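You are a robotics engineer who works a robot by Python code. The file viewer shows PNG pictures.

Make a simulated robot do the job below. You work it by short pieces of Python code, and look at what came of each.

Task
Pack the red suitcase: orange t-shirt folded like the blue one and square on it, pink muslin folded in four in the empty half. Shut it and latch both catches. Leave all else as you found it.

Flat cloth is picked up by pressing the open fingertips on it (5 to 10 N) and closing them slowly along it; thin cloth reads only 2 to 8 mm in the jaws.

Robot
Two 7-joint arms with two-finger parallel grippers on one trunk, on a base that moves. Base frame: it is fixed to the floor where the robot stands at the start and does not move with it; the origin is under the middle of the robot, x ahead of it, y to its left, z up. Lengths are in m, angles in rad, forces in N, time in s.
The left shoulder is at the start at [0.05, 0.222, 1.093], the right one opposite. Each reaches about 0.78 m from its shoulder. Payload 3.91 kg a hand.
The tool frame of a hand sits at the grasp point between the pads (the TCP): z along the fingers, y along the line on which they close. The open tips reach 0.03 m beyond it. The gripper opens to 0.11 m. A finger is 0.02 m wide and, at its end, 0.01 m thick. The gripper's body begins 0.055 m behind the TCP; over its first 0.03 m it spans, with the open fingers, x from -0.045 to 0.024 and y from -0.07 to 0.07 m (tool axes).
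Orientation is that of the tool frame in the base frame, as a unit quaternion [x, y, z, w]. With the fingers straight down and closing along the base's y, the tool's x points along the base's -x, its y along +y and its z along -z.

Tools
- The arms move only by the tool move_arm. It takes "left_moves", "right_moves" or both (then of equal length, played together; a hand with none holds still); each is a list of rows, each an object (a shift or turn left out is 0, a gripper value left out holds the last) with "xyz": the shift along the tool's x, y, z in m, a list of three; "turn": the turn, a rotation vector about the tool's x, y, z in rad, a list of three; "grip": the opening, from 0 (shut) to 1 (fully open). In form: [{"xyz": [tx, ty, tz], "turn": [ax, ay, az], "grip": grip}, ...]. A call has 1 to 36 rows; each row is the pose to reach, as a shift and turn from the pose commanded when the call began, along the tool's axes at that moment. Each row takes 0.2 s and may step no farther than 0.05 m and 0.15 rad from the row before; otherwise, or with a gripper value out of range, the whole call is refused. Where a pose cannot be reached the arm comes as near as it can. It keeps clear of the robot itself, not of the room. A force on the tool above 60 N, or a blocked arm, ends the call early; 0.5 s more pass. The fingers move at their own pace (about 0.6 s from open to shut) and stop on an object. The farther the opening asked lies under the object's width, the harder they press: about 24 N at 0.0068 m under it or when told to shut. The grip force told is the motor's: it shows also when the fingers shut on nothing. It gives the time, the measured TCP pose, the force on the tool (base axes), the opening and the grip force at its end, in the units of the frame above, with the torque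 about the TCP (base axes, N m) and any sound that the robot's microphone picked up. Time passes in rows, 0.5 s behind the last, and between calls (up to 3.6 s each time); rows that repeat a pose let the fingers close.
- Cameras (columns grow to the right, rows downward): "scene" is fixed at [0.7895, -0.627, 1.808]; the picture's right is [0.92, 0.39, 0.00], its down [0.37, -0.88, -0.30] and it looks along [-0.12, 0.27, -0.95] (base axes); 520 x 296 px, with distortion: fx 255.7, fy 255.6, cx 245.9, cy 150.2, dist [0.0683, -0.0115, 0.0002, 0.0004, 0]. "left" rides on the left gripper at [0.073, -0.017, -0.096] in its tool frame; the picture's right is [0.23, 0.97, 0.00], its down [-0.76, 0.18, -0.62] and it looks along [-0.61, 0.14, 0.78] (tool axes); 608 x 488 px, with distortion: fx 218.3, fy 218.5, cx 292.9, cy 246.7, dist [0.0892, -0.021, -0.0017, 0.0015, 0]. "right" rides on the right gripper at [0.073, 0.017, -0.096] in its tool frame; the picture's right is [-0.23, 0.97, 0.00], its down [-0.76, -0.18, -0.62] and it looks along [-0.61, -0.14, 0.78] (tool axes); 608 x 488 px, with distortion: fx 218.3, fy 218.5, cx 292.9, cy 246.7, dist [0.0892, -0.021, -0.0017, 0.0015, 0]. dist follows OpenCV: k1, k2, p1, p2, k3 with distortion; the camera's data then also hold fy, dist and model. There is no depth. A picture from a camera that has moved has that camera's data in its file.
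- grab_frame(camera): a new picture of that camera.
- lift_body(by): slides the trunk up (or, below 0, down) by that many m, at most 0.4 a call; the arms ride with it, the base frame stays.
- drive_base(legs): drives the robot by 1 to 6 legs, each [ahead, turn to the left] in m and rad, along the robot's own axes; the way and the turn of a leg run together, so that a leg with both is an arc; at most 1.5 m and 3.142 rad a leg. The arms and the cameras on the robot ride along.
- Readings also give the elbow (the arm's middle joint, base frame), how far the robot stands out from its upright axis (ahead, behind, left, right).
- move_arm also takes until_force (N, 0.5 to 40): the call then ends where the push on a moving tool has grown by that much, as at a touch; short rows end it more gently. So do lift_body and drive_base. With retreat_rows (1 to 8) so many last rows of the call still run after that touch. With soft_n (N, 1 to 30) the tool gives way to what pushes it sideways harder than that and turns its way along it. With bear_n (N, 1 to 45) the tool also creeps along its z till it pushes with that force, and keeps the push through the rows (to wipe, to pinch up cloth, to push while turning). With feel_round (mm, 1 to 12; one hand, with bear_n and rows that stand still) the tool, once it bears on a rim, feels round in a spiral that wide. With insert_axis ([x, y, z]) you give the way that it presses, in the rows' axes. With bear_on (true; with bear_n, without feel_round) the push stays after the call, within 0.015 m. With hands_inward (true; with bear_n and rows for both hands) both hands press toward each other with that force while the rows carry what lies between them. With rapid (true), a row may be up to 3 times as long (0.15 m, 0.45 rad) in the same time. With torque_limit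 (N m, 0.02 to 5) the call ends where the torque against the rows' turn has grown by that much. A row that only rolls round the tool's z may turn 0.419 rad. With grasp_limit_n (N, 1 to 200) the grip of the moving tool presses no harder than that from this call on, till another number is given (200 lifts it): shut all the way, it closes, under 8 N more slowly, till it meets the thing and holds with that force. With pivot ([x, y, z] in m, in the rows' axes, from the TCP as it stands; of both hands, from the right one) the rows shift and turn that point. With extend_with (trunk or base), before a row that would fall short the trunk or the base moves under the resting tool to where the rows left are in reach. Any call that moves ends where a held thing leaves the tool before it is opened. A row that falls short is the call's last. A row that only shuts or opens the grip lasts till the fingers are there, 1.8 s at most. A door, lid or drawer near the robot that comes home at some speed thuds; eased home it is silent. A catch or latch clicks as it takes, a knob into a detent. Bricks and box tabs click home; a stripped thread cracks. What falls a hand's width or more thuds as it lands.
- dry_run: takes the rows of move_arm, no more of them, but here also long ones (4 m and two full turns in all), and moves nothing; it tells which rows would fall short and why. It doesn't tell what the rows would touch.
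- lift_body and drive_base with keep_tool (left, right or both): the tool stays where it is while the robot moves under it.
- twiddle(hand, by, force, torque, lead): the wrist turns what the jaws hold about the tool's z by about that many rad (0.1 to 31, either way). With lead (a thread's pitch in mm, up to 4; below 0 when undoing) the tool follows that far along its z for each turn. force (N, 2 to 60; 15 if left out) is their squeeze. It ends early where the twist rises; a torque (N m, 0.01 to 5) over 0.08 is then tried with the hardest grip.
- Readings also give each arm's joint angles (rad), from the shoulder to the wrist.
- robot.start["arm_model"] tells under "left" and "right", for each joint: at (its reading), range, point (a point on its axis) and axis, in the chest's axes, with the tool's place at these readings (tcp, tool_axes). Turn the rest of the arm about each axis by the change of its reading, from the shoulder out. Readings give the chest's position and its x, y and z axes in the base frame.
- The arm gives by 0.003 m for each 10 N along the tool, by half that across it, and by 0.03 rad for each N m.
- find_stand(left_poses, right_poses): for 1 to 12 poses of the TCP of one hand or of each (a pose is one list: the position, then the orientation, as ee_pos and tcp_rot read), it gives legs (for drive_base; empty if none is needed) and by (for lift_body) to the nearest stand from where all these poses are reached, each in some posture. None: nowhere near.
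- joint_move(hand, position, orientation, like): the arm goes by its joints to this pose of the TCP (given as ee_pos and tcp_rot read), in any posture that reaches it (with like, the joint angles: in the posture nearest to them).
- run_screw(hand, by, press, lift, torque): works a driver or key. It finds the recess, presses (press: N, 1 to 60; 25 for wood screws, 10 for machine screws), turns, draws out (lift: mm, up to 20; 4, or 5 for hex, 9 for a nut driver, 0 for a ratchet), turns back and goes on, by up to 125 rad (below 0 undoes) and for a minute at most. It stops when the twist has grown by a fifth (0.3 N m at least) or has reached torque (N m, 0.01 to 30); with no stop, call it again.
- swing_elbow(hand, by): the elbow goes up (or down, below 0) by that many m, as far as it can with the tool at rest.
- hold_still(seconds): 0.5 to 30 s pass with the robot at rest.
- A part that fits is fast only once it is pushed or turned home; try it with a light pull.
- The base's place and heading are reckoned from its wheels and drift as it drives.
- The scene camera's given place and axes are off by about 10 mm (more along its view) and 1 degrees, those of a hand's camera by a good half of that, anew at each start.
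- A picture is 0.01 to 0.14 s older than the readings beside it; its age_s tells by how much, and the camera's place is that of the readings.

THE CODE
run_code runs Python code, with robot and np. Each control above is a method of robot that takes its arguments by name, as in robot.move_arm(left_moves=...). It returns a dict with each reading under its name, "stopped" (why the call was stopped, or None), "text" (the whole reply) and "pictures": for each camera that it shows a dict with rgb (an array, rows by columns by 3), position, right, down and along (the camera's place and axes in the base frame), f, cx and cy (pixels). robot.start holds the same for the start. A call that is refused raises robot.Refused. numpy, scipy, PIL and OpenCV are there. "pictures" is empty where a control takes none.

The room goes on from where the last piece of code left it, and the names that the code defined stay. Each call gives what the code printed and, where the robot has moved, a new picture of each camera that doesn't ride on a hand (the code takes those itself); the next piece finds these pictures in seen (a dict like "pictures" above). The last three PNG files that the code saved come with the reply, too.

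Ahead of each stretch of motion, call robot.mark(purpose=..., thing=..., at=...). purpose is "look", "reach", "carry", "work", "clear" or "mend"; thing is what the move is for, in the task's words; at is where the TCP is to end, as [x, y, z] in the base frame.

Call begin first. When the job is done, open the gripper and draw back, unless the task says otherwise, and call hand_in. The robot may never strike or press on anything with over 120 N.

Request:
begin()

```text
The code runs in /workdir/runs/start0.
time: 0.0
left_ee_pos: [0.4017, -0.0414, 1.0081]
left_tcp_rot: [-0.001, 1.0, 0.0, 0.0]
left_force: [0.0, 0.0, 0.0]
left_wrist_torque: [0.0, 0.0, 0.0]
left_gripper_width: 0.1099
left_gripper_force: 0.0
left_joint angles: [1.915, 0.122, -1.635, 1.522, -1.229, 1.566, -1.751]
left_elbow: [0.331, 0.239, 1.193]
right_ee_pos: [0.2565, -0.3595, 0.9726]
right_tcp_rot: [0.0, 1.0, 0.0, 0.0]
right_force: [0.0, 0.0, 0.0]
right_wrist_torque: [0.0, 0.0, 0.0]
right_gripper_width: 0.1099
right_gripper_force: 0.1
right_joint angles: [0.764, 1.861, -0.578, 2.37, -1.278, 1.566, -2.524]
right_elbow: [0.011, -0.511, 1.158]
trunk travel left (down, up): [-0.335, 0.147]
robot x, y, heading: [-0.0011, 0.0019, 0.002]
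stands out: [0.45, 0.29, 0.29, 0.58]
chest position: [0.0, -0.0, 1.0932]
chest axes: [[1.0, 0.0, 0.0], [0.0, 1.0, 0.0], [0.0, 0.0, 1.0]]
at 0 s; pictures: scene
```

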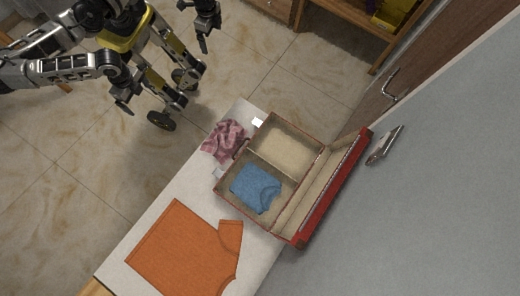

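```python
from PIL import Image
import cv2, json
print(robot.start.keys())
for k,v in robot.start.items():
    if k not in ('pictures','text'): print(k,v)
def save(p,name,s=1):
    im=Image.fromarray(p['rgb'])
    if s!=1: im=im.resize((int(im.width*s),int(im.height*s)),Image.LANCZOS)
    im.save(name)
sc=robot.start['pictures']['scene']
print({k:v for k,v in sc.items() if k!='rgb'})
save(sc,'scene.png',3)
l=robot.grab_frame(camera='left'); r=robot.grab_frame(camera='right')
print(l.keys())
print(l['text'])
save(l['pictures']['left'],'l.png',2); save(r['pictures']['right'],'r.png',2)
print({k:v for k,v in l['pictures']['left'].items() if k!='rgb'})
```

```text
dict_keys(['stopped', 'text', 'time', 'left_ee_pos', 'left_tcp_rot', 'left_force', 'left_wrist_torque', 'left_gripper_width', 'left_gripper_force', 'left_joint angles', 'left_elbow', 'right_ee_pos', 'right_tcp_rot', 'right_force', 'right_wrist_torque', 'right_gripper_width', 'right_gripper_force', 'right_joint angles', 'right_elbow', 'trunk travel left (down, up)', 'robot x, y, heading', 'stands out', 'chest position', 'chest axes', 'pictures', 'arm_model'])
stopped None
time 0.0
left_ee_pos [0.4017, -0.0414, 1.0081]
left_tcp_rot [-0.001, 1.0, 0.0, 0.0]
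left_force [0.0, 0.0, 0.0]
left_wrist_torque [0.0, 0.0, 0.0]
left_gripper_width 0.1099
left_gripper_force 0.0
left_joint angles [1.915, 0.122, -1.635, 1.522, -1.229, 1.566, -1.751]
left_elbow [0.331, 0.239, 1.193]
right_ee_pos [0.2565, -0.3595, 0.9726]
right_tcp_rot [0.0, 1.0, 0.0, 0.0]
right_force [0.0, 0.0, 0.0]
right_wrist_torque [0.0, 0.0, 0.0]
right_gripper_width 0.1099
right_gripper_force 0.1
right_joint angles [0.764, 1.861, -0.578, 2.37, -1.278, 1.566, -2.524]
right_elbow [0.011, -0.511, 1.158]
trunk travel left (down, up) [-0.335, 0.147]
robot x, y, heading [-0.0011, 0.0019, 0.002]
stands out [0.45, 0.29, 0.29, 0.58]
chest position [0.0, -0.0, 1.0932]
chest axes [[1.0, 0.0, 0.0], [0.0, 1.0, 0.0], [0.0, 0.0, 1.0]]
arm_model {'left': {'at': [1.91532, 0.12165, -1.63607, 1.52158, -1.22871, 1.56608, -1.75144], 'range': [[-1.15192, 2.96706], [-0.40143, 2.56563], [-2.56563, 2.56563], [0.03491, 2.51327], [-2.86234, 2.86234], [-2.00713, 2.00713], [-3.00197, 3.00197]], 'point': [[0.05, 0.1578, 0.0], [0.05, 0.2222, 0.0], [0.1334, 0.2331, 0.0299], [0.3308, 0.2385, 0.0994], [0.366, 0.1513, 0.1057], [0.4016, -0.0413, 0.105], [0.4017, -0.0413, 0.05]], 'axis': [[0.0, -1.0, 0.0], [-0.3378, 0.0, 0.9412], [-0.9343, -0.1213, -0.3353], [0.3296, 0.0647, -0.9419], [-0.1817, 0.9833, 0.0039], [0.9834, 0.1817, 0.0005], [-0.0006, 0.0007, 1.0]], 'slides': [False, False, False, False, False, False, False], 'tcp': [0.4017, -0.0414, -0.085], 'tool_axes': [[-1.0, -0.0021, -0.0006], [-0.0021, 1.0, -0.0007], [0.0006, -0.0007, -1.0]]}, 'right': {'at': [0.76515, 1.86, -0.57701, 2.37051, -1.27758, 1.56486, -2.5241], 'range': [[-1.15192, 2.96706], [-0.40143, 2.56563], [-2.56563, 2.56563], [0.03491, 2.51327], [-2.86234, 2.86234], [-2.00713, 2.00713], [-3.00197, 3.00197]], 'point': [[0.05, -0.1578, 0.0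], [0.05, -0.2222, 0.0], [0.0324, -0.3078, 0.0184], [0.0106, -0.5106, 0.0653], [0.0968, -0.4728, 0.0705], [0.2565, -0.3594, 0.0694], [0.2565, -0.3594, 0.0144]], 'axis': [[0.0, -1.0, 0.0], [-0.7213, 0.0, -0.6926], [-0.1975, -0.9585, 0.2057], [-0.1629, 0.239, 0.9573], [0.8153, 0.579, -0.0059], [-0.579, 0.8153, -0.0001], [0.0001, -0.0001, -1.0]], 'slides': [False, False, False, False, False, False, False], 'tcp': [0.2565, -0.3594, -0.1206], 'tool_axes': [[-1.0, 0.0, -0.0001], [0.0, 1.0, -0.0001], [0.0001, -0.0001, -1.0]]}}
{'position': array([ 0.7895, -0.627 ,  1.808 ]), 'right': array([0.9201, 0.3918, 0.    ]), 'down': array([ 0.3741, -0.8787, -0.2965]), 'along': array([-0.1162,  0.2728, -0.955 ]), 'f': 255.7, 'cx': 245.9, 'cy': 150.2, 'fy': 255.6, 'dist': array([ 0.0683, -0.0115,  0.0002,  0.0004,  0.    ]), 'model': 'radial', 'age_s': 0.053}
dict_keys(['stopped', 'text', 'taken', 'pictures'])
taken
{'position': array([ 0.3294, -0.0593,  1.1054]), 'right': array([-2.283e-01,  9.736e-01, -2.000e-04]), 'down': array([0.7595, 0.1782, 0.6256]), 'along': array([ 0.6091,  0.1427, -0.7802]), 'f': 218.3, 'cx': 292.9, 'cy': 246.7, 'fy': 218.5, 'dist': array([ 0.0892, -0.021 , -0.0017,  0.0015,  0.    ]), 'model': 'radial', 'age_s': 0.036}
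at 0 s; pictures: scene.png, l.png, r.png
```

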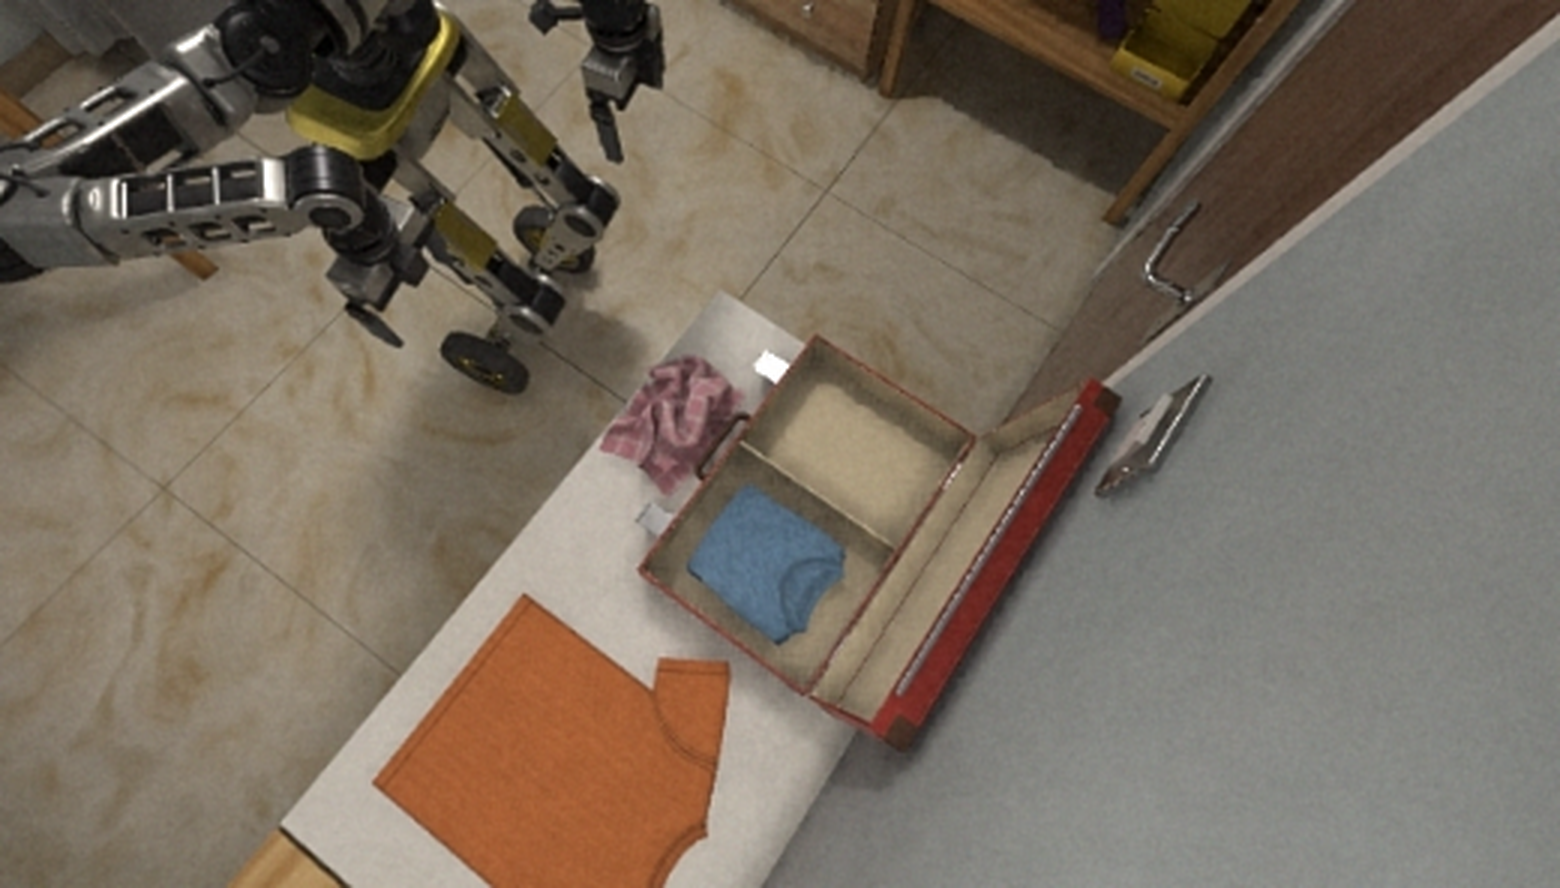

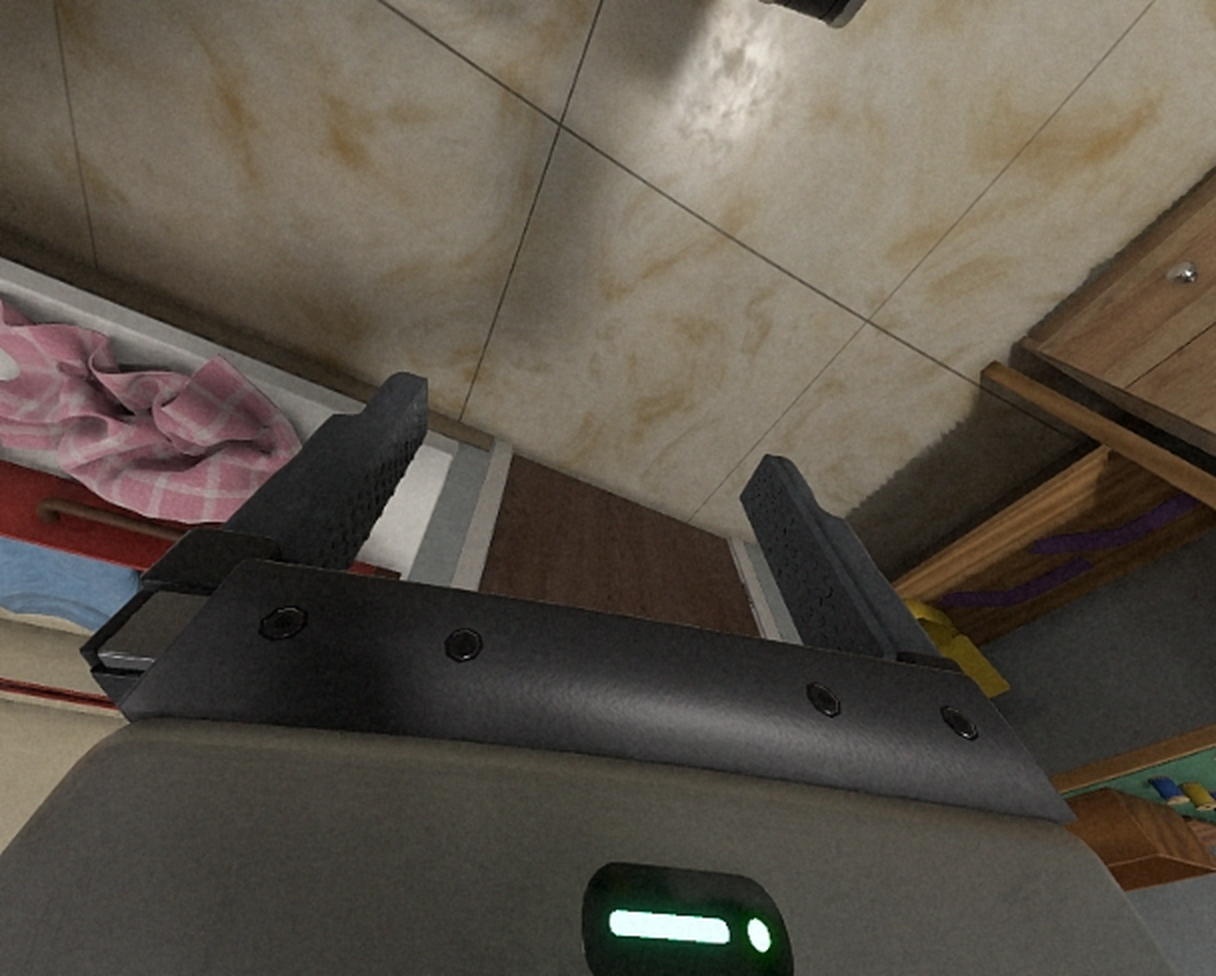

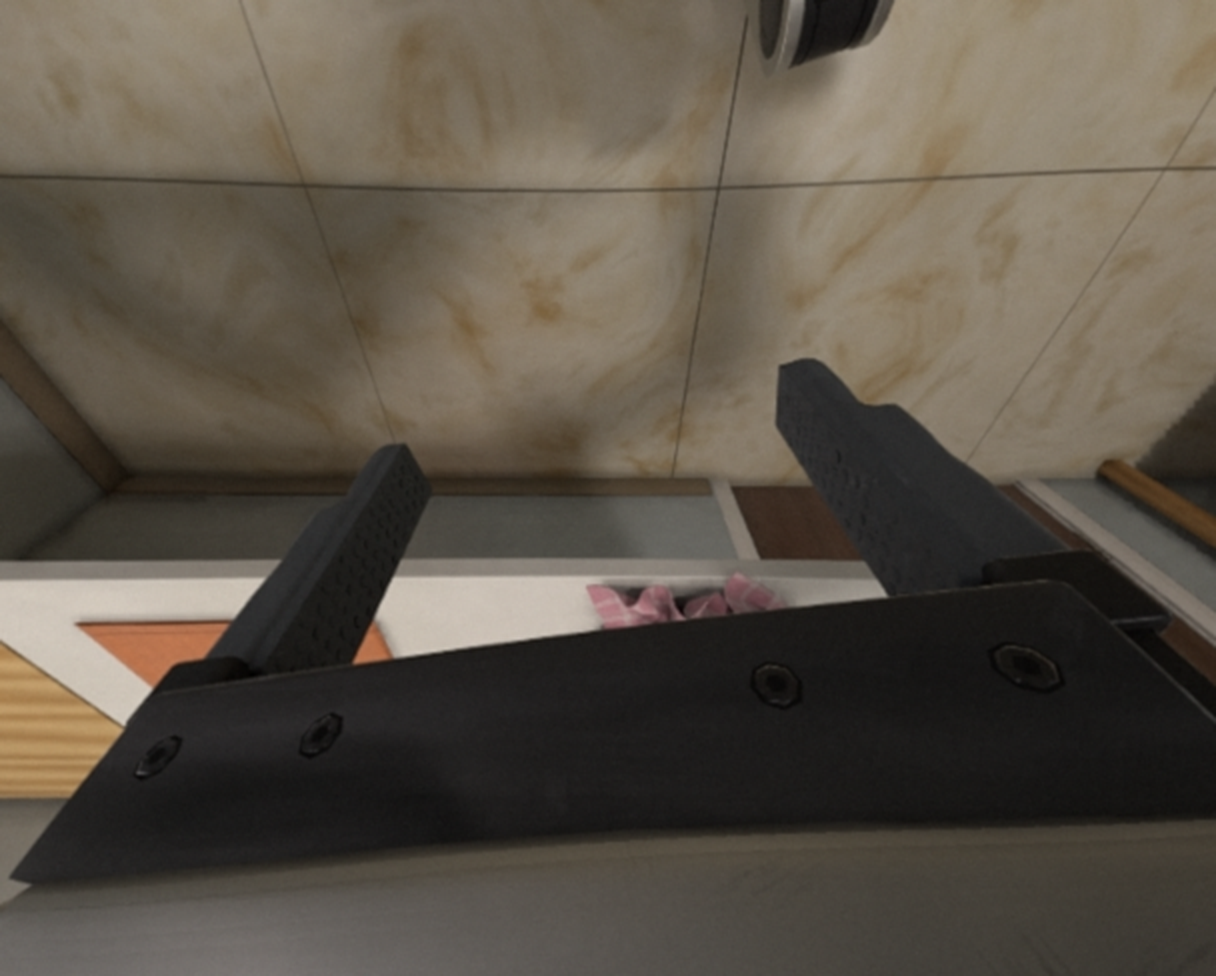

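```python
from scipy.spatial.transform import Rotation as Rot
from scipy.optimize import least_squares
def KD(p):
    return np.array([[p['f'],0,p['cx']],[0,p.get('fy',p['f']),p['cy']],[0,0,1.]]), np.array(p['dist'],float)
def Rc(p):
    R=np.array([p['right'],p['down'],p['along']],float)
    u,s,vt=np.linalg.svd(R); return u@vt
def ray(p,uv):
    K,D=KD(p)
    n=cv2.undistortPointsIter(np.array(uv,float).reshape(-1,1,2),K,D,None,None,(3,100,1e-9)).reshape(-1,2)
    d=np.c_[n,np.ones(len(n))]@Rc(p)
    d/=np.linalg.norm(d,axis=1)[:,None]
    return d if np.ndim(uv)>1 else d[0]
def onz(p,uv,z):
    d=ray(p,uv); o=np.array(p['position'])
    t=(z-o[2])/d[...,2]
    return o+d*t[...,None]
def proj(p,X):
    K,D=KD(p); X=np.array(X,float)
    Y=(X.reshape(-1,3)-p['position'])@Rc(p).T
    uv,_=cv2.projectPoints(Y,np.zeros(3),np.zeros(3),K,D)
    uv=uv.reshape(-1,2)
    return uv if X.ndim>1 else uv[0]
def tri(obs):
    A=np.zeros((3,3));b=np.zeros(3)
    for p,uv in obs:
        d=ray(p,uv);M=np.eye(3)-np.outer(d,d);A+=M;b+=M@p['position']
    X=np.linalg.solve(A,b)
    return X,[np.round(proj(p,X)-uv,1) for p,uv in obs]
def up(uv,s): return (np.array(uv,float)+0.5)/s-0.5
L0=l['pictures']['left'];R0=r['pictures']['right']
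np.set_printoptions(precision=4,suppress=True,linewidth=160)
print(tri([(sc,up((374,782),3)),(R0,up((78,624),2))]))
print(tri([(sc,up((524,595),3)),(R0,up((377,623),2))]))
print(tri([(sc,up((600,448),3)),(R0,up((587,586),2))]))
print(tri([(sc,up((694,355),3)),(R0,up((738,573),2)),(L0,up((217,356),2))]))
print(tri([(sc,up((722,291),3)),(L0,up((452,454),2))]))
def crop(p,box,name,s=6):
    im=Image.fromarray(p['rgb']).crop(box); im=im.resize((im.width*s,im.height*s),Image.BICUBIC); im.save(name)
crop(sc,(185,85,385,265),'c1.png',7)
```

```text
(array([ 0.4317, -0.8851,  0.8047]), [array([ 0.3, -0.1]), array([-0.7,  0. ])])
(array([ 0.4924, -0.6242,  0.8105]), [array([ 0.6, -0.3]), array([-1.4, -0.1])])
(array([ 0.4915, -0.4123,  0.8087]), [array([-0.2,  0.3]), array([0.8, 0.1])])
(array([ 0.5292, -0.2627,  0.7973]), [array([-7.7,  4.7]), array([8.5, 3.1]), array([18.2, 15.8])])
(array([ 0.549 , -0.1219,  0.803 ]), [array([ 0.2, -0.2]), array([-0.6, -0.6])])
at 0 s; pictures: c1.png
```

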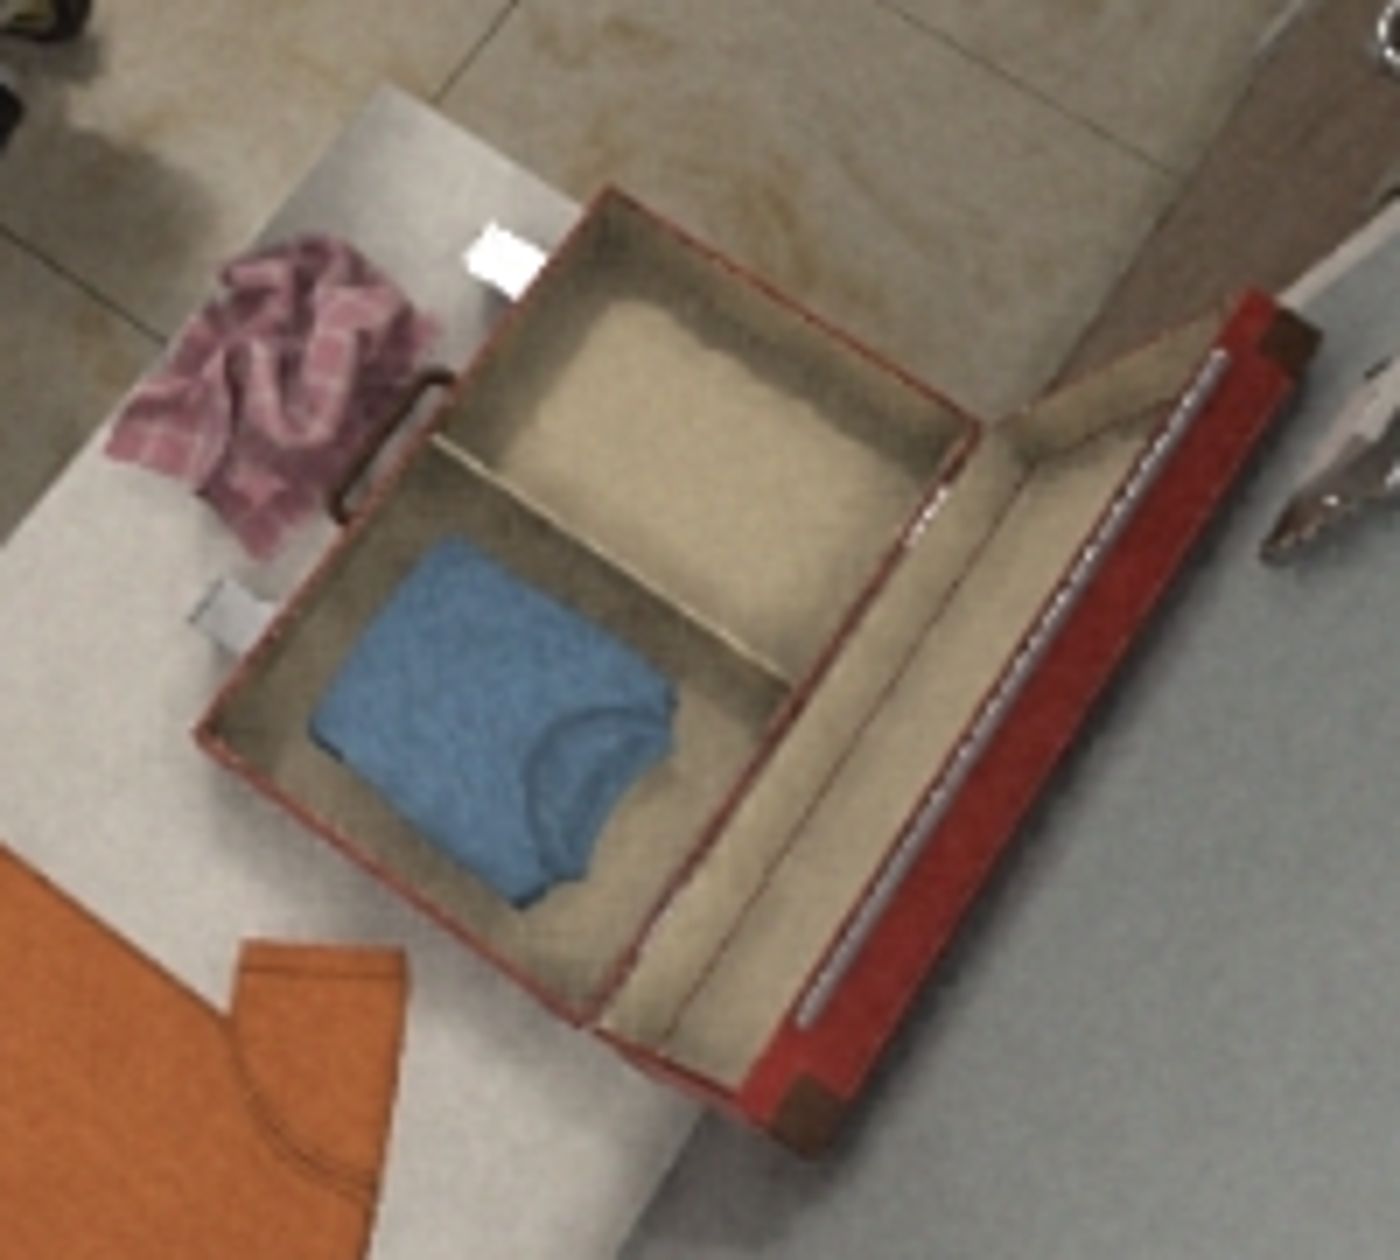

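```python
from PIL import ImageDraw
def avg(cam,n=6):
    ps=[robot.grab_frame(camera=cam)['pictures'][cam] for i in range(n)]
    p=dict(ps[-1]); p['rgb']=np.mean([q['rgb'].astype(float) for q in ps],0).round().astype(np.uint8); return p
def ortho(p,z,xr,yr,res=0.001,name=None,grid=0.05,marks=None):
    # picture: up = +x, right = -y
    xs=np.arange(xr[1],xr[0],-res); ys=np.arange(yr[1],yr[0],-res)
    X,Y=np.meshgrid(xs,ys,indexing='ij')
    P=np.stack([X,Y,np.full_like(X,z)],-1).reshape(-1,3)
    C=(P-p['position'])@Rc(p).T
    K,D=KD(p)
    x=C[:,0]/C[:,2];y=C[:,1]/C[:,2];r2=x*x+y*y
    k=1+D[0]*r2+D[1]*r2*r2
    u=K[0,0]*(x*k+2*D[2]*x*y+D[3]*(r2+2*x*x))+K[0,2]; v=K[1,1]*(y*k+D[2]*(r2+2*y*y)+2*D[3]*x*y)+K[1,2]
    bad=(C[:,2]<=0)|(r2>3.6);u[bad]=-10;v[bad]=-10
    out=cv2.remap(p['rgb'],u.reshape(X.shape).astype(np.float32),v.reshape(X.shape).astype(np.float32),cv2.INTER_CUBIC)
    if name:
        im=Image.fromarray(out);d=ImageDraw.Draw(im,'RGBA')
        if grid:
            for gx in np.arange(np.ceil(xr[0]/grid)*grid,xr[1],grid):
                yy=(xr[1]-gx)/res;d.line([(0,yy),(im.width,yy)],fill=(0,255,255,60));d.text((2,yy),'%.2f'%gx,fill=(255,255,0,255))
            for gy in np.arange(np.ceil(yr[0]/grid)*grid,yr[1],grid):
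                xx=(yr[1]-gy)/res;d.line([(xx,0),(xx,im.height)],fill=(0,255,255,60));d.text((xx+2,2),'%.2f'%gy,fill=(255,255,0,255))
        for m in (marks or []):
            xx=(yr[1]-m[1])/res;yy=(xr[1]-m[0])/res;d.ellipse([xx-4,yy-4,xx+4,yy+4],outline=(0,255,0,255),width=2)
        im.save(name)
    return out
S0=avg('scene',8)
ortho(S0,0.805,(0.3,1.2),(-1.3,0.05),0.0009,'o.png');
R0=avg('right');L0=avg('left')
print(robot.grab_frame(camera='scene')['text'])
```

```text
taken
at 0 s; pictures: o.png
```

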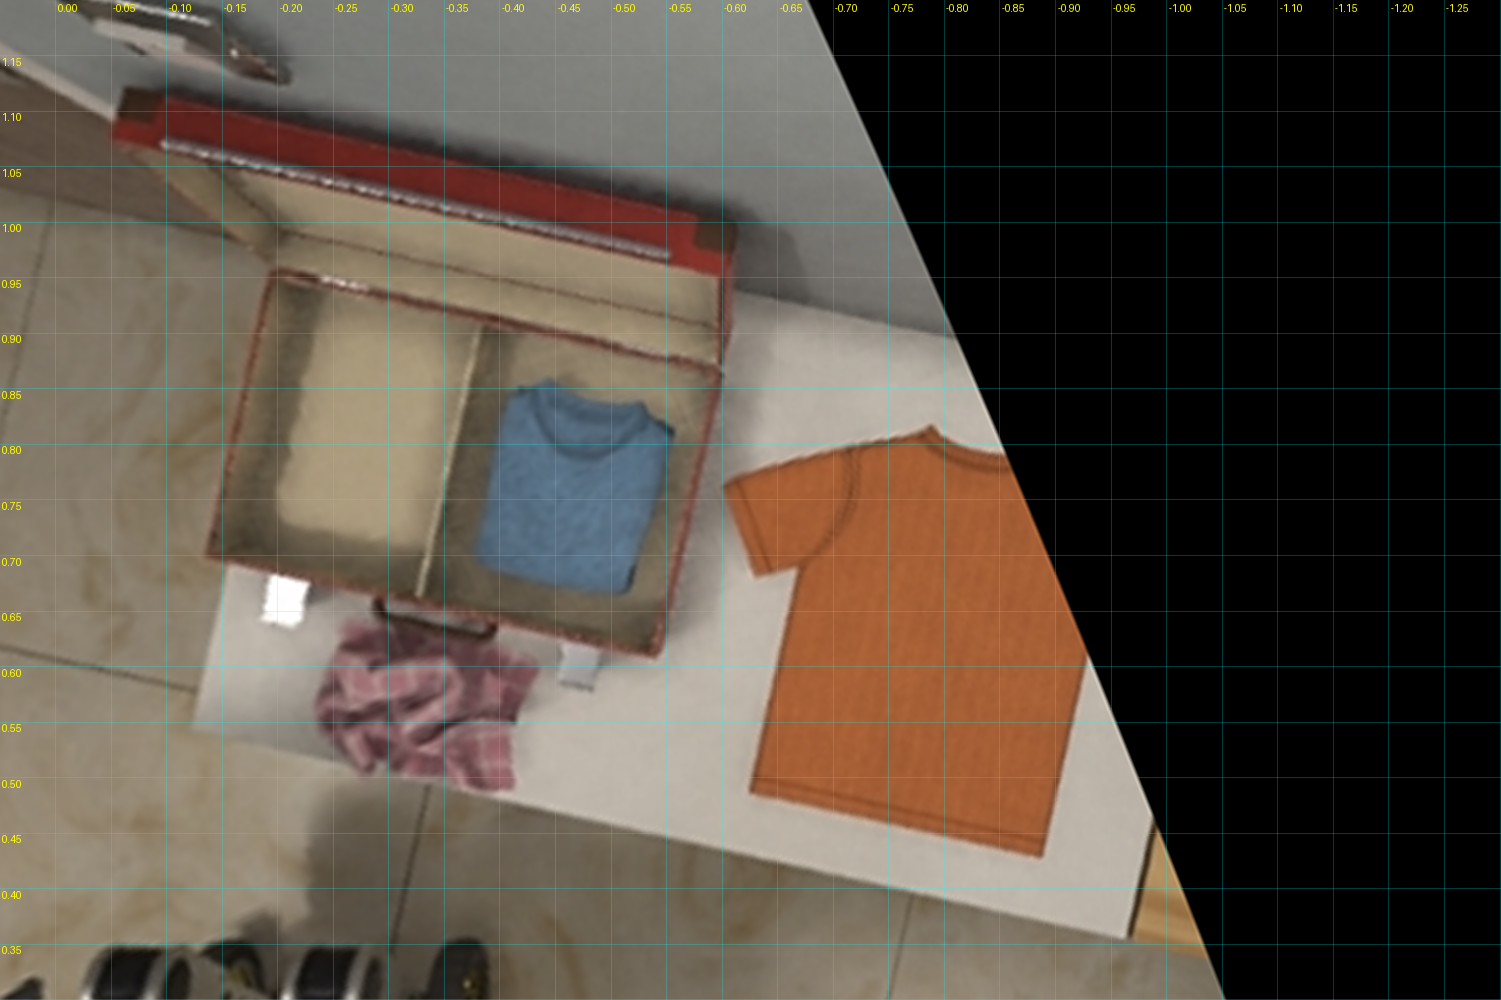

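```python
TH=np.radians(-12.55)
def setT(th):
    global TH,U,V,Z,MT
    TH=th;U=np.array([np.cos(TH),np.sin(TH),0]);V=np.array([-np.sin(TH),np.cos(TH),0]);Z=np.array([0,0,1.]);MT=np.array([U,V,Z])
setT(TH)
def toT(X): return np.array(X,float)@MT.T
def toB(X): return np.array(X,float)@MT
def camT(p):
    q=dict(p)
    for k in ('position','right','down','along'): q[k]=toT(p[k])
    return q
S0T,R0T,L0T=camT(S0),camT(R0),camT(L0)
ortho(S0T,0.0,(-0.9,1.3),(-1.7,1.3),0.0025,'f1.png',grid=0.2)
ortho(R0T,0.0,(-0.9,1.3),(-1.9,1.1),0.0025,'f2.png',grid=0.2)
ortho(R0T,0.805,(0.3,1.2),(-1.5,0.1),0.0012,'f3.png',grid=0.1)
```

```text
at 0 s; pictures: f1.png, f2.png, f3.png
```

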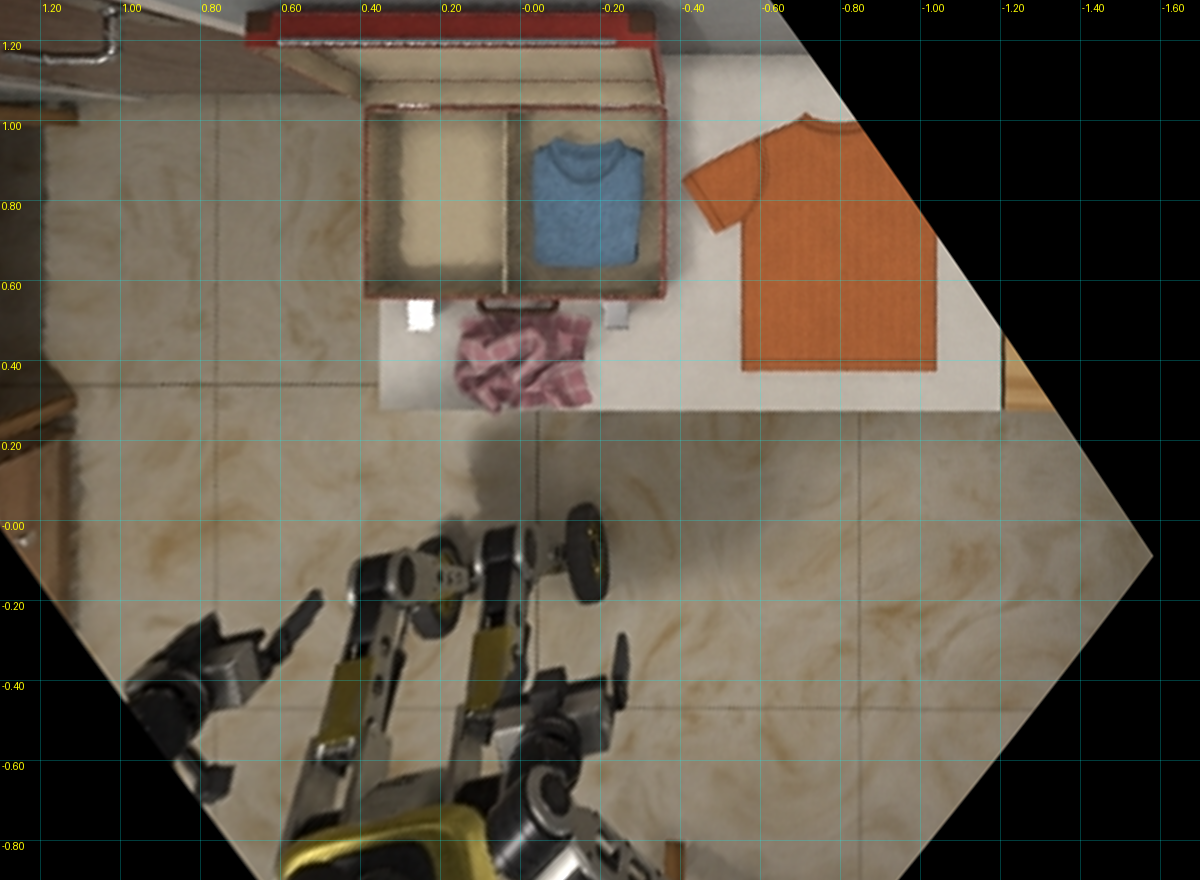

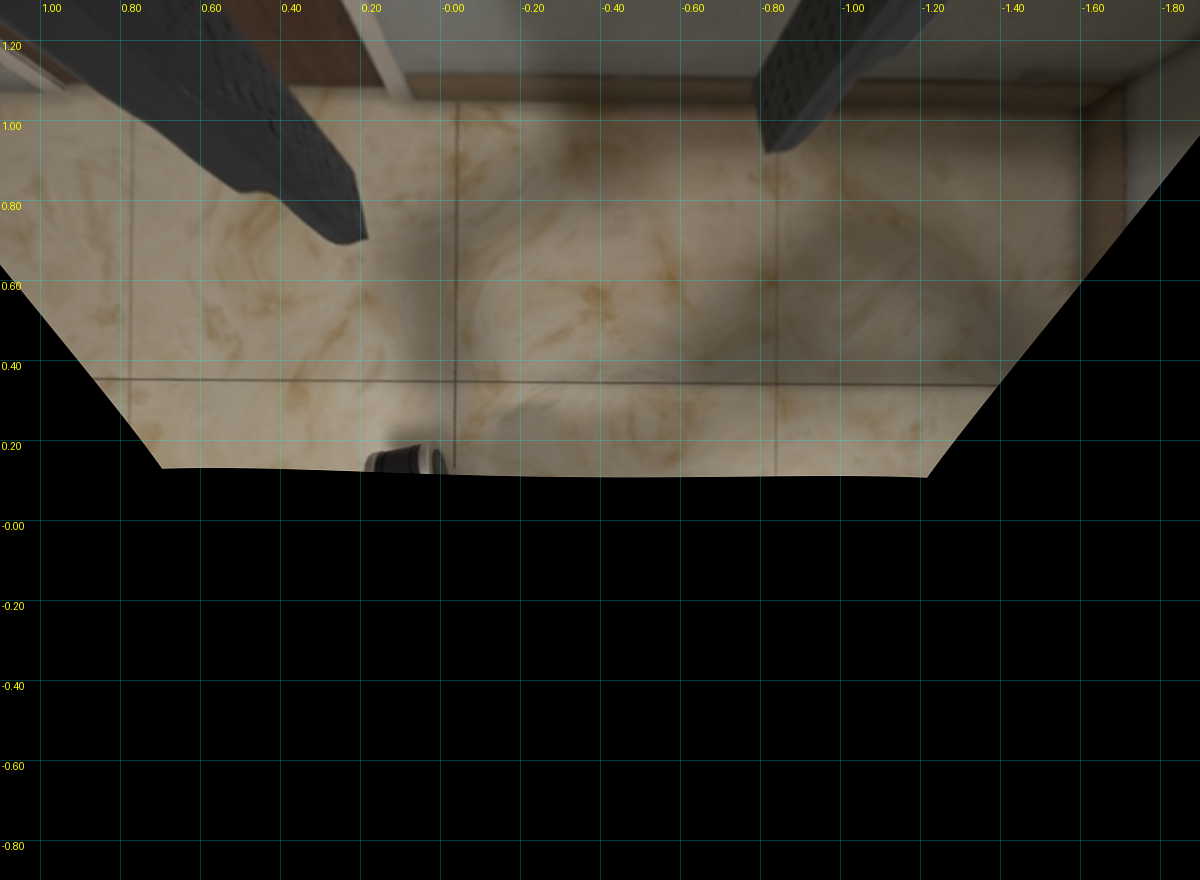

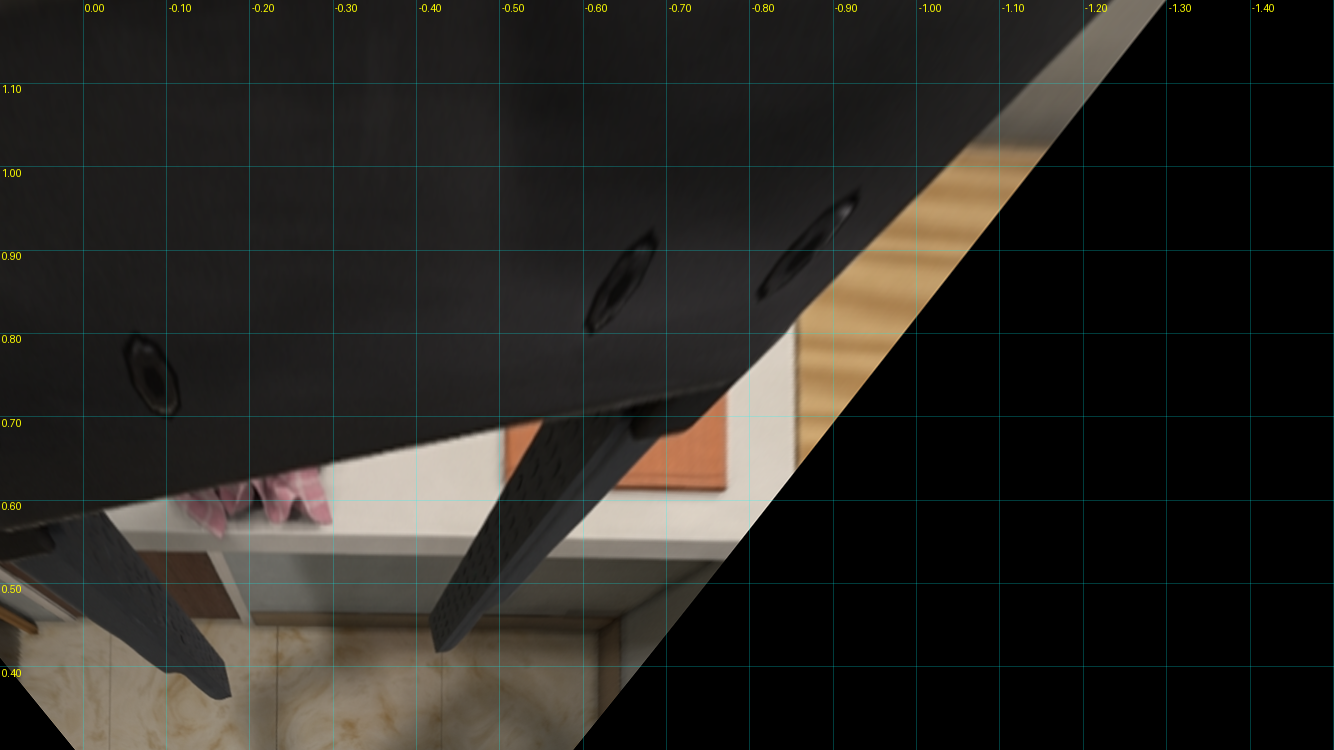

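```python
for z in (0.7,0.8,0.9): print(z,onz(S0,up([(375,155),(458,35),(290,120)],3),z).round(3).tolist())
for z in (0.3,0.4,0.5): print(z,onz(S0,up([(550,320),(612,200)],3),z).round(3).tolist())
ortho(S0T,0.805,(0.5,1.2),(-0.95,0.2),0.00075,'o.png',grid=0.05)
def Rdown(yaw=0,tilt=(0,0,0)):
    # tool frame in table axes: fingers down, camera toward the robot at yaw 0; tilt = rotvec in table axes applied after the yaw
    return Rot.from_rotvec(tilt).as_matrix()@Rot.from_rotvec([0,0,yaw]).as_matrix()@np.diag([-1.,1,-1])
def pose7(p,R): return list(map(float,toB(p)))+list(map(float,Rot.from_matrix(MT.T@R).as_quat()))
lp=[pose7([0.62,-0.77,0.835],Rdown(-1.57)),pose7([0.85,-0.43,0.835],Rdown(-1.57)),pose7([0.94,-0.58,0.835],Rdown(0,(0,-0.4,0))),pose7([0.92,-0.29,0.86],Rdown(0)),pose7([0.88,-0.11,0.86],Rdown(0))]
rp=[pose7([0.62,-0.5,0.835],Rdown(1.57)),pose7([0.85,-0.85,0.835],Rdown(1.57)),pose7([0.94,-0.7,0.835],Rdown(0,(0,-0.4,0)))]
fs=robot.find_stand(left_poses=lp,right_poses=rp);print(fs)
```

```text
0.7 [[-0.11, -0.07, 0.7], [-0.103, 0.204, 0.7], [-0.272, -0.068, 0.7]]
0.8 [[-0.029, -0.12, 0.8], [-0.023, 0.129, 0.8], [-0.176, -0.118, 0.8]]
0.9 [[0.052, -0.171, 0.9], [0.058, 0.054, 0.9], [-0.08, -0.169, 0.9]]
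0.3 [[0.114, -0.082, 0.3], [0.107, 0.242, 0.3]]
0.4 [[0.159, -0.118, 0.4], [0.152, 0.184, 0.4]]
0.5 [[0.204, -0.154, 0.5], [0.197, 0.126, 0.5]]
{'stopped': None, 'text': 'legs: [[0.0, -1.152], [0.7387, 0.0], [0.0, 0.89]]\nby: 0.1', 'legs': [[0.0, -1.152], [0.7387, 0.0], [0.0, 0.89]], 'by': 0.1, 'pictures': {}}
at 0 s; pictures: scene, o.png
```

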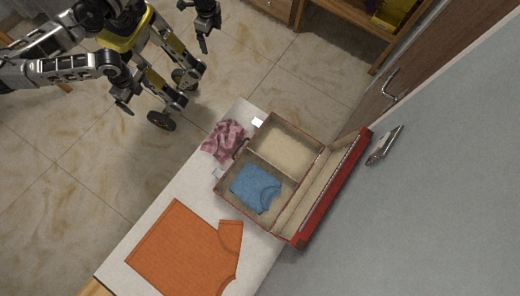

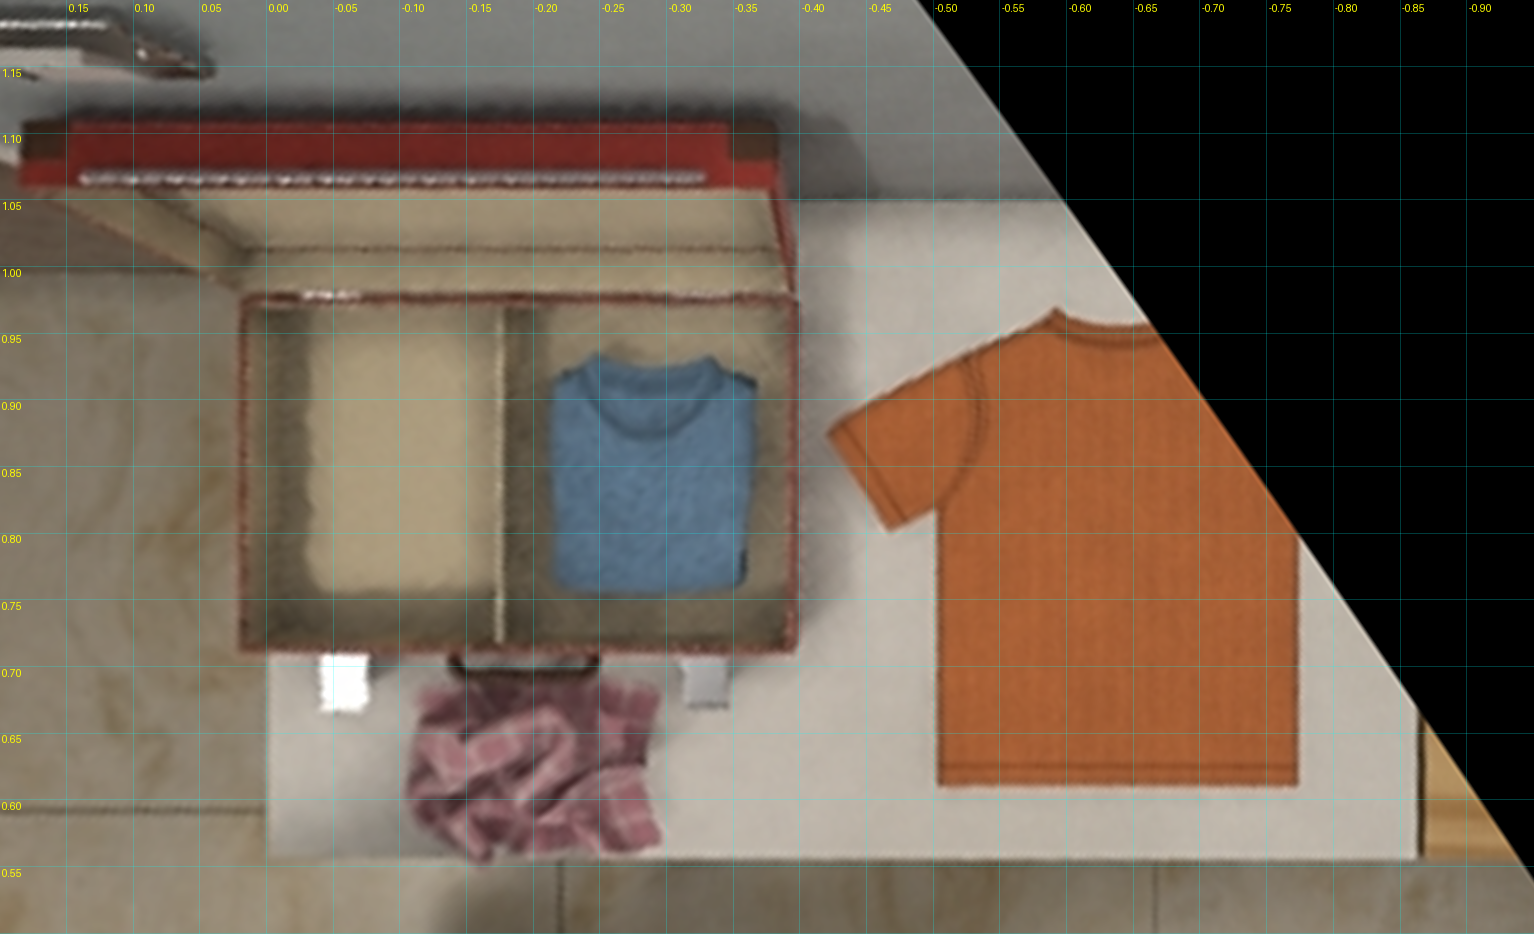

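```python
from scipy.optimize import brentq
rr=0.2
def f(h):
    s=(0.55-rr*(1-np.cos(h)))/np.sin(h); return s*np.cos(h)+rr*np.sin(h)-0.38
h=brentq(f,0.8,1.5); s=(0.55-rr*(1-np.cos(h)))/np.sin(h)
legs=[[0.0,float(TH-h-0.002)],[float(s),0.0],[float(rr*h),float(h)]]
print(legs)
robot.mark(purpose='reach',thing='orange t-shirt',at=[float(x) for x in toB([0.78,-0.59,1.008])])
st=robot.drive_base(legs=legs); print(st['text'])
L1=avg('left',4);R1=avg('right',4)
def saver(p,name,s=2):
    im=Image.fromarray(p['rgb'][::-1,::-1]); im=im.resize((int(im.width*s),int(im.height*s)),Image.BICUBIC); im.save(name)
saver(L1,'l.png');saver(R1,'r.png')
```

```text
[[0.0, -1.3628799618693244], [0.4763402145525881, 0.0], [0.22836822814880722, 1.141841140744036]]
time: 9.2
left_ee_pos: [0.617, -0.7685, 1.0079]
left_tcp_rot: [0.125, 0.992, 0.0, 0.0]
left_force: [0.3, -0.2, 0.7]
left_wrist_torque: [0.22, 0.39, 0.01]
left_gripper_width: 0.1099
left_gripper_force: 0.0
left_joint angles: [1.915, 0.122, -1.635, 1.522, -1.229, 1.567, -1.751]
left_elbow: [0.618, -0.48, 1.192]
right_ee_pos: [0.3966, -1.0401, 0.9721]
right_tcp_rot: [0.125, 0.992, 0.0, 0.0]
right_force: [0.2, 0.5, -2.0]
right_wrist_torque: [0.05, 0.09, 0.06]
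right_gripper_width: 0.1099
right_gripper_force: 0.0
right_joint angles: [0.764, 1.862, -0.579, 2.372, -1.278, 1.562, -2.525]
right_elbow: [0.12, -1.125, 1.159]
trunk travel left (down, up): [-0.335, 0.147]
robot x, y, heading: [0.2402, -0.6288, -0.253]
stands out: [0.45, 0.29, 0.29, 0.58]
chest position: [0.2385, -0.6279, 1.0932]
chest axes: [[0.9683, -0.2499, -0.0003], [0.2499, 0.9683, 0.0], [0.0002, -0.0001, 1.0]]
at 9 s; pictures: scene, l.png, r.png
```

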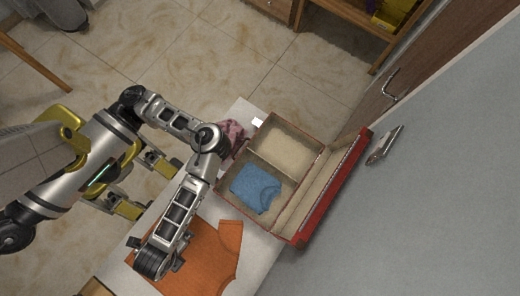

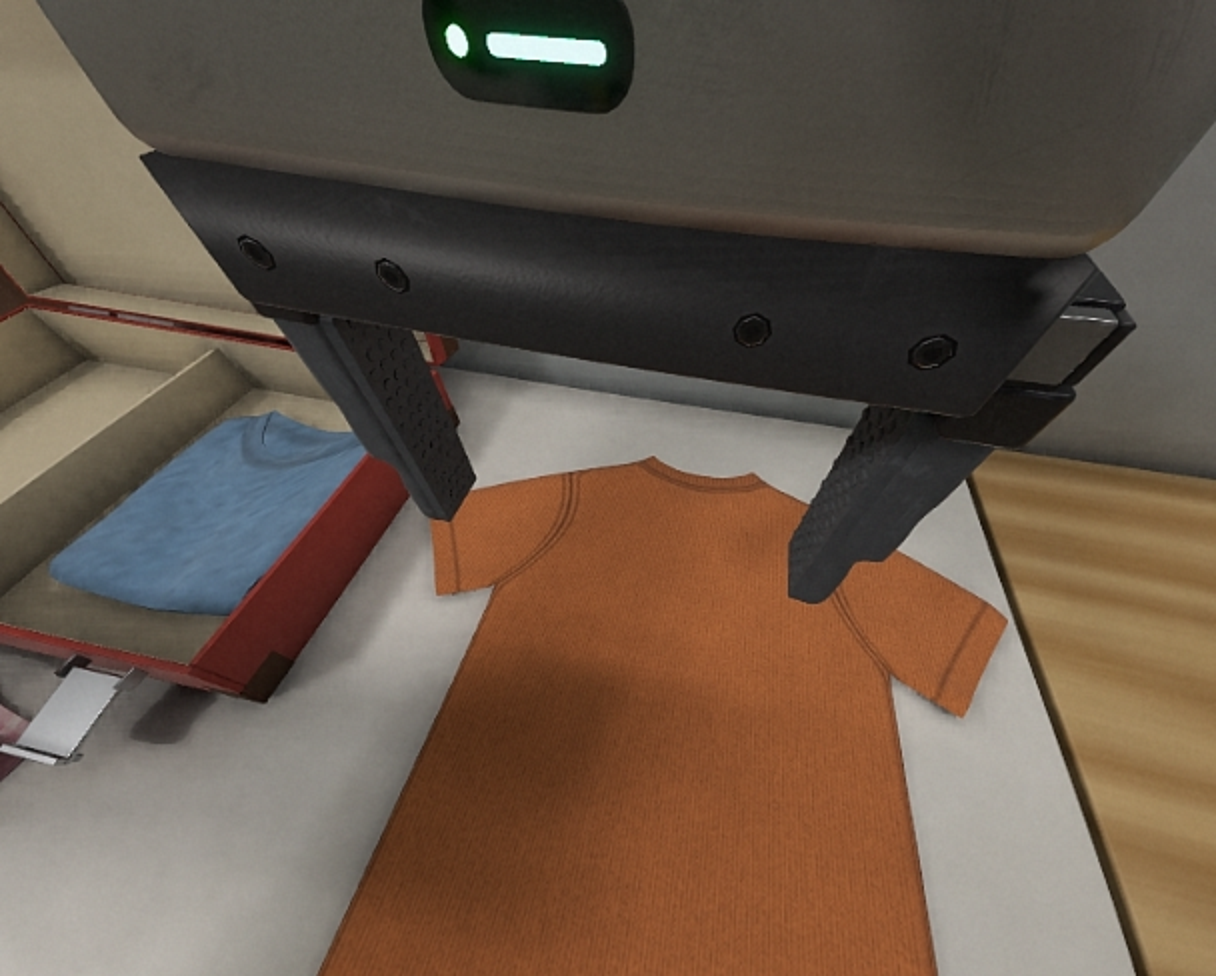

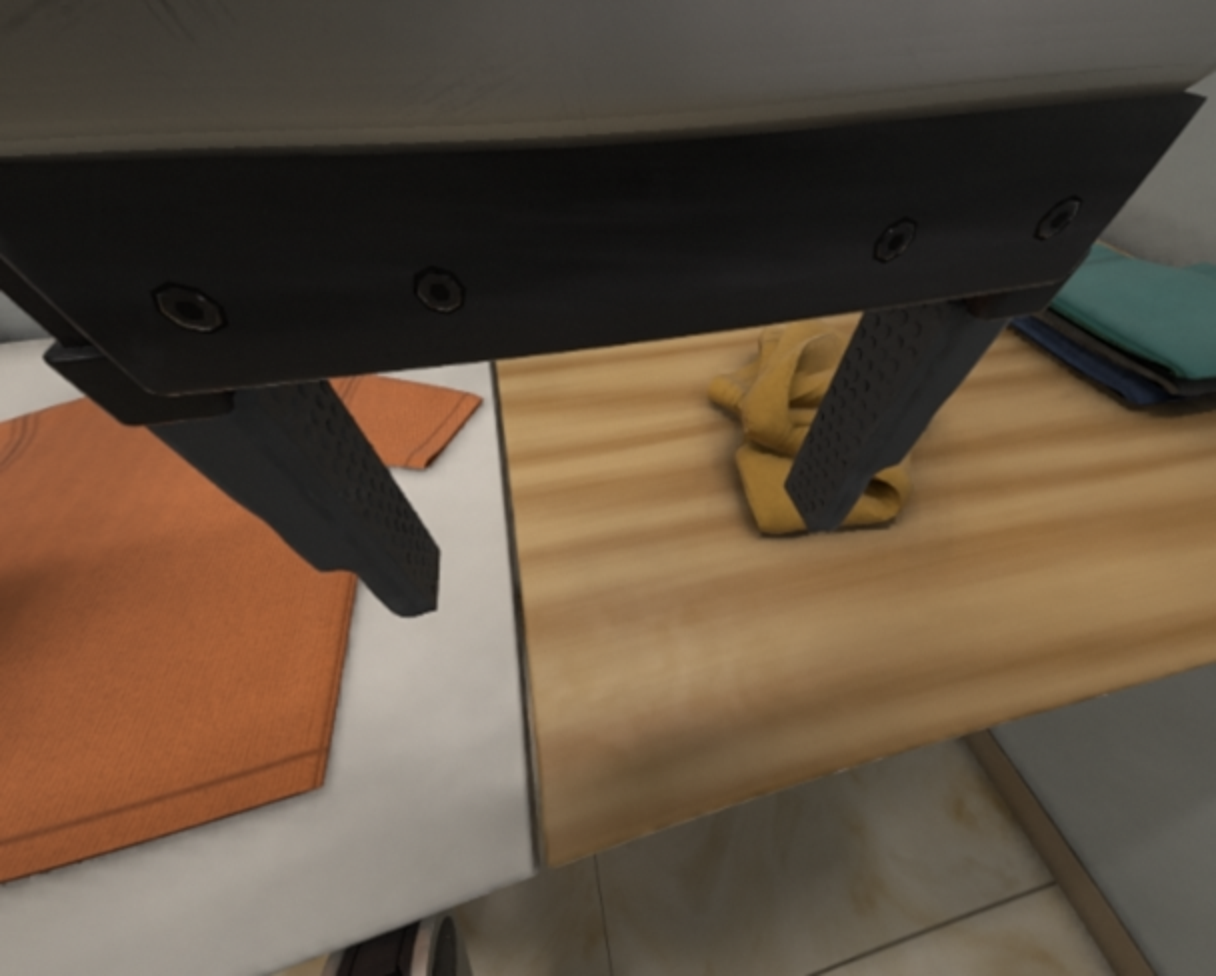

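```python
ortho(camT(L1),0.805,(0.5,1.1),(-1.0,-0.1),0.00065,'o1.png')
ortho(camT(R1),0.805,(0.5,1.1),(-1.2,-0.3),0.00065,'o2.png')
im=Image.fromarray(L1['rgb'][::-1,::-1]).crop((0,130,250,410)).resize((1250,1400),Image.BICUBIC); im.save('c.png')
```

```text
at 9 s; pictures: o1.png, o2.png, c.png
```

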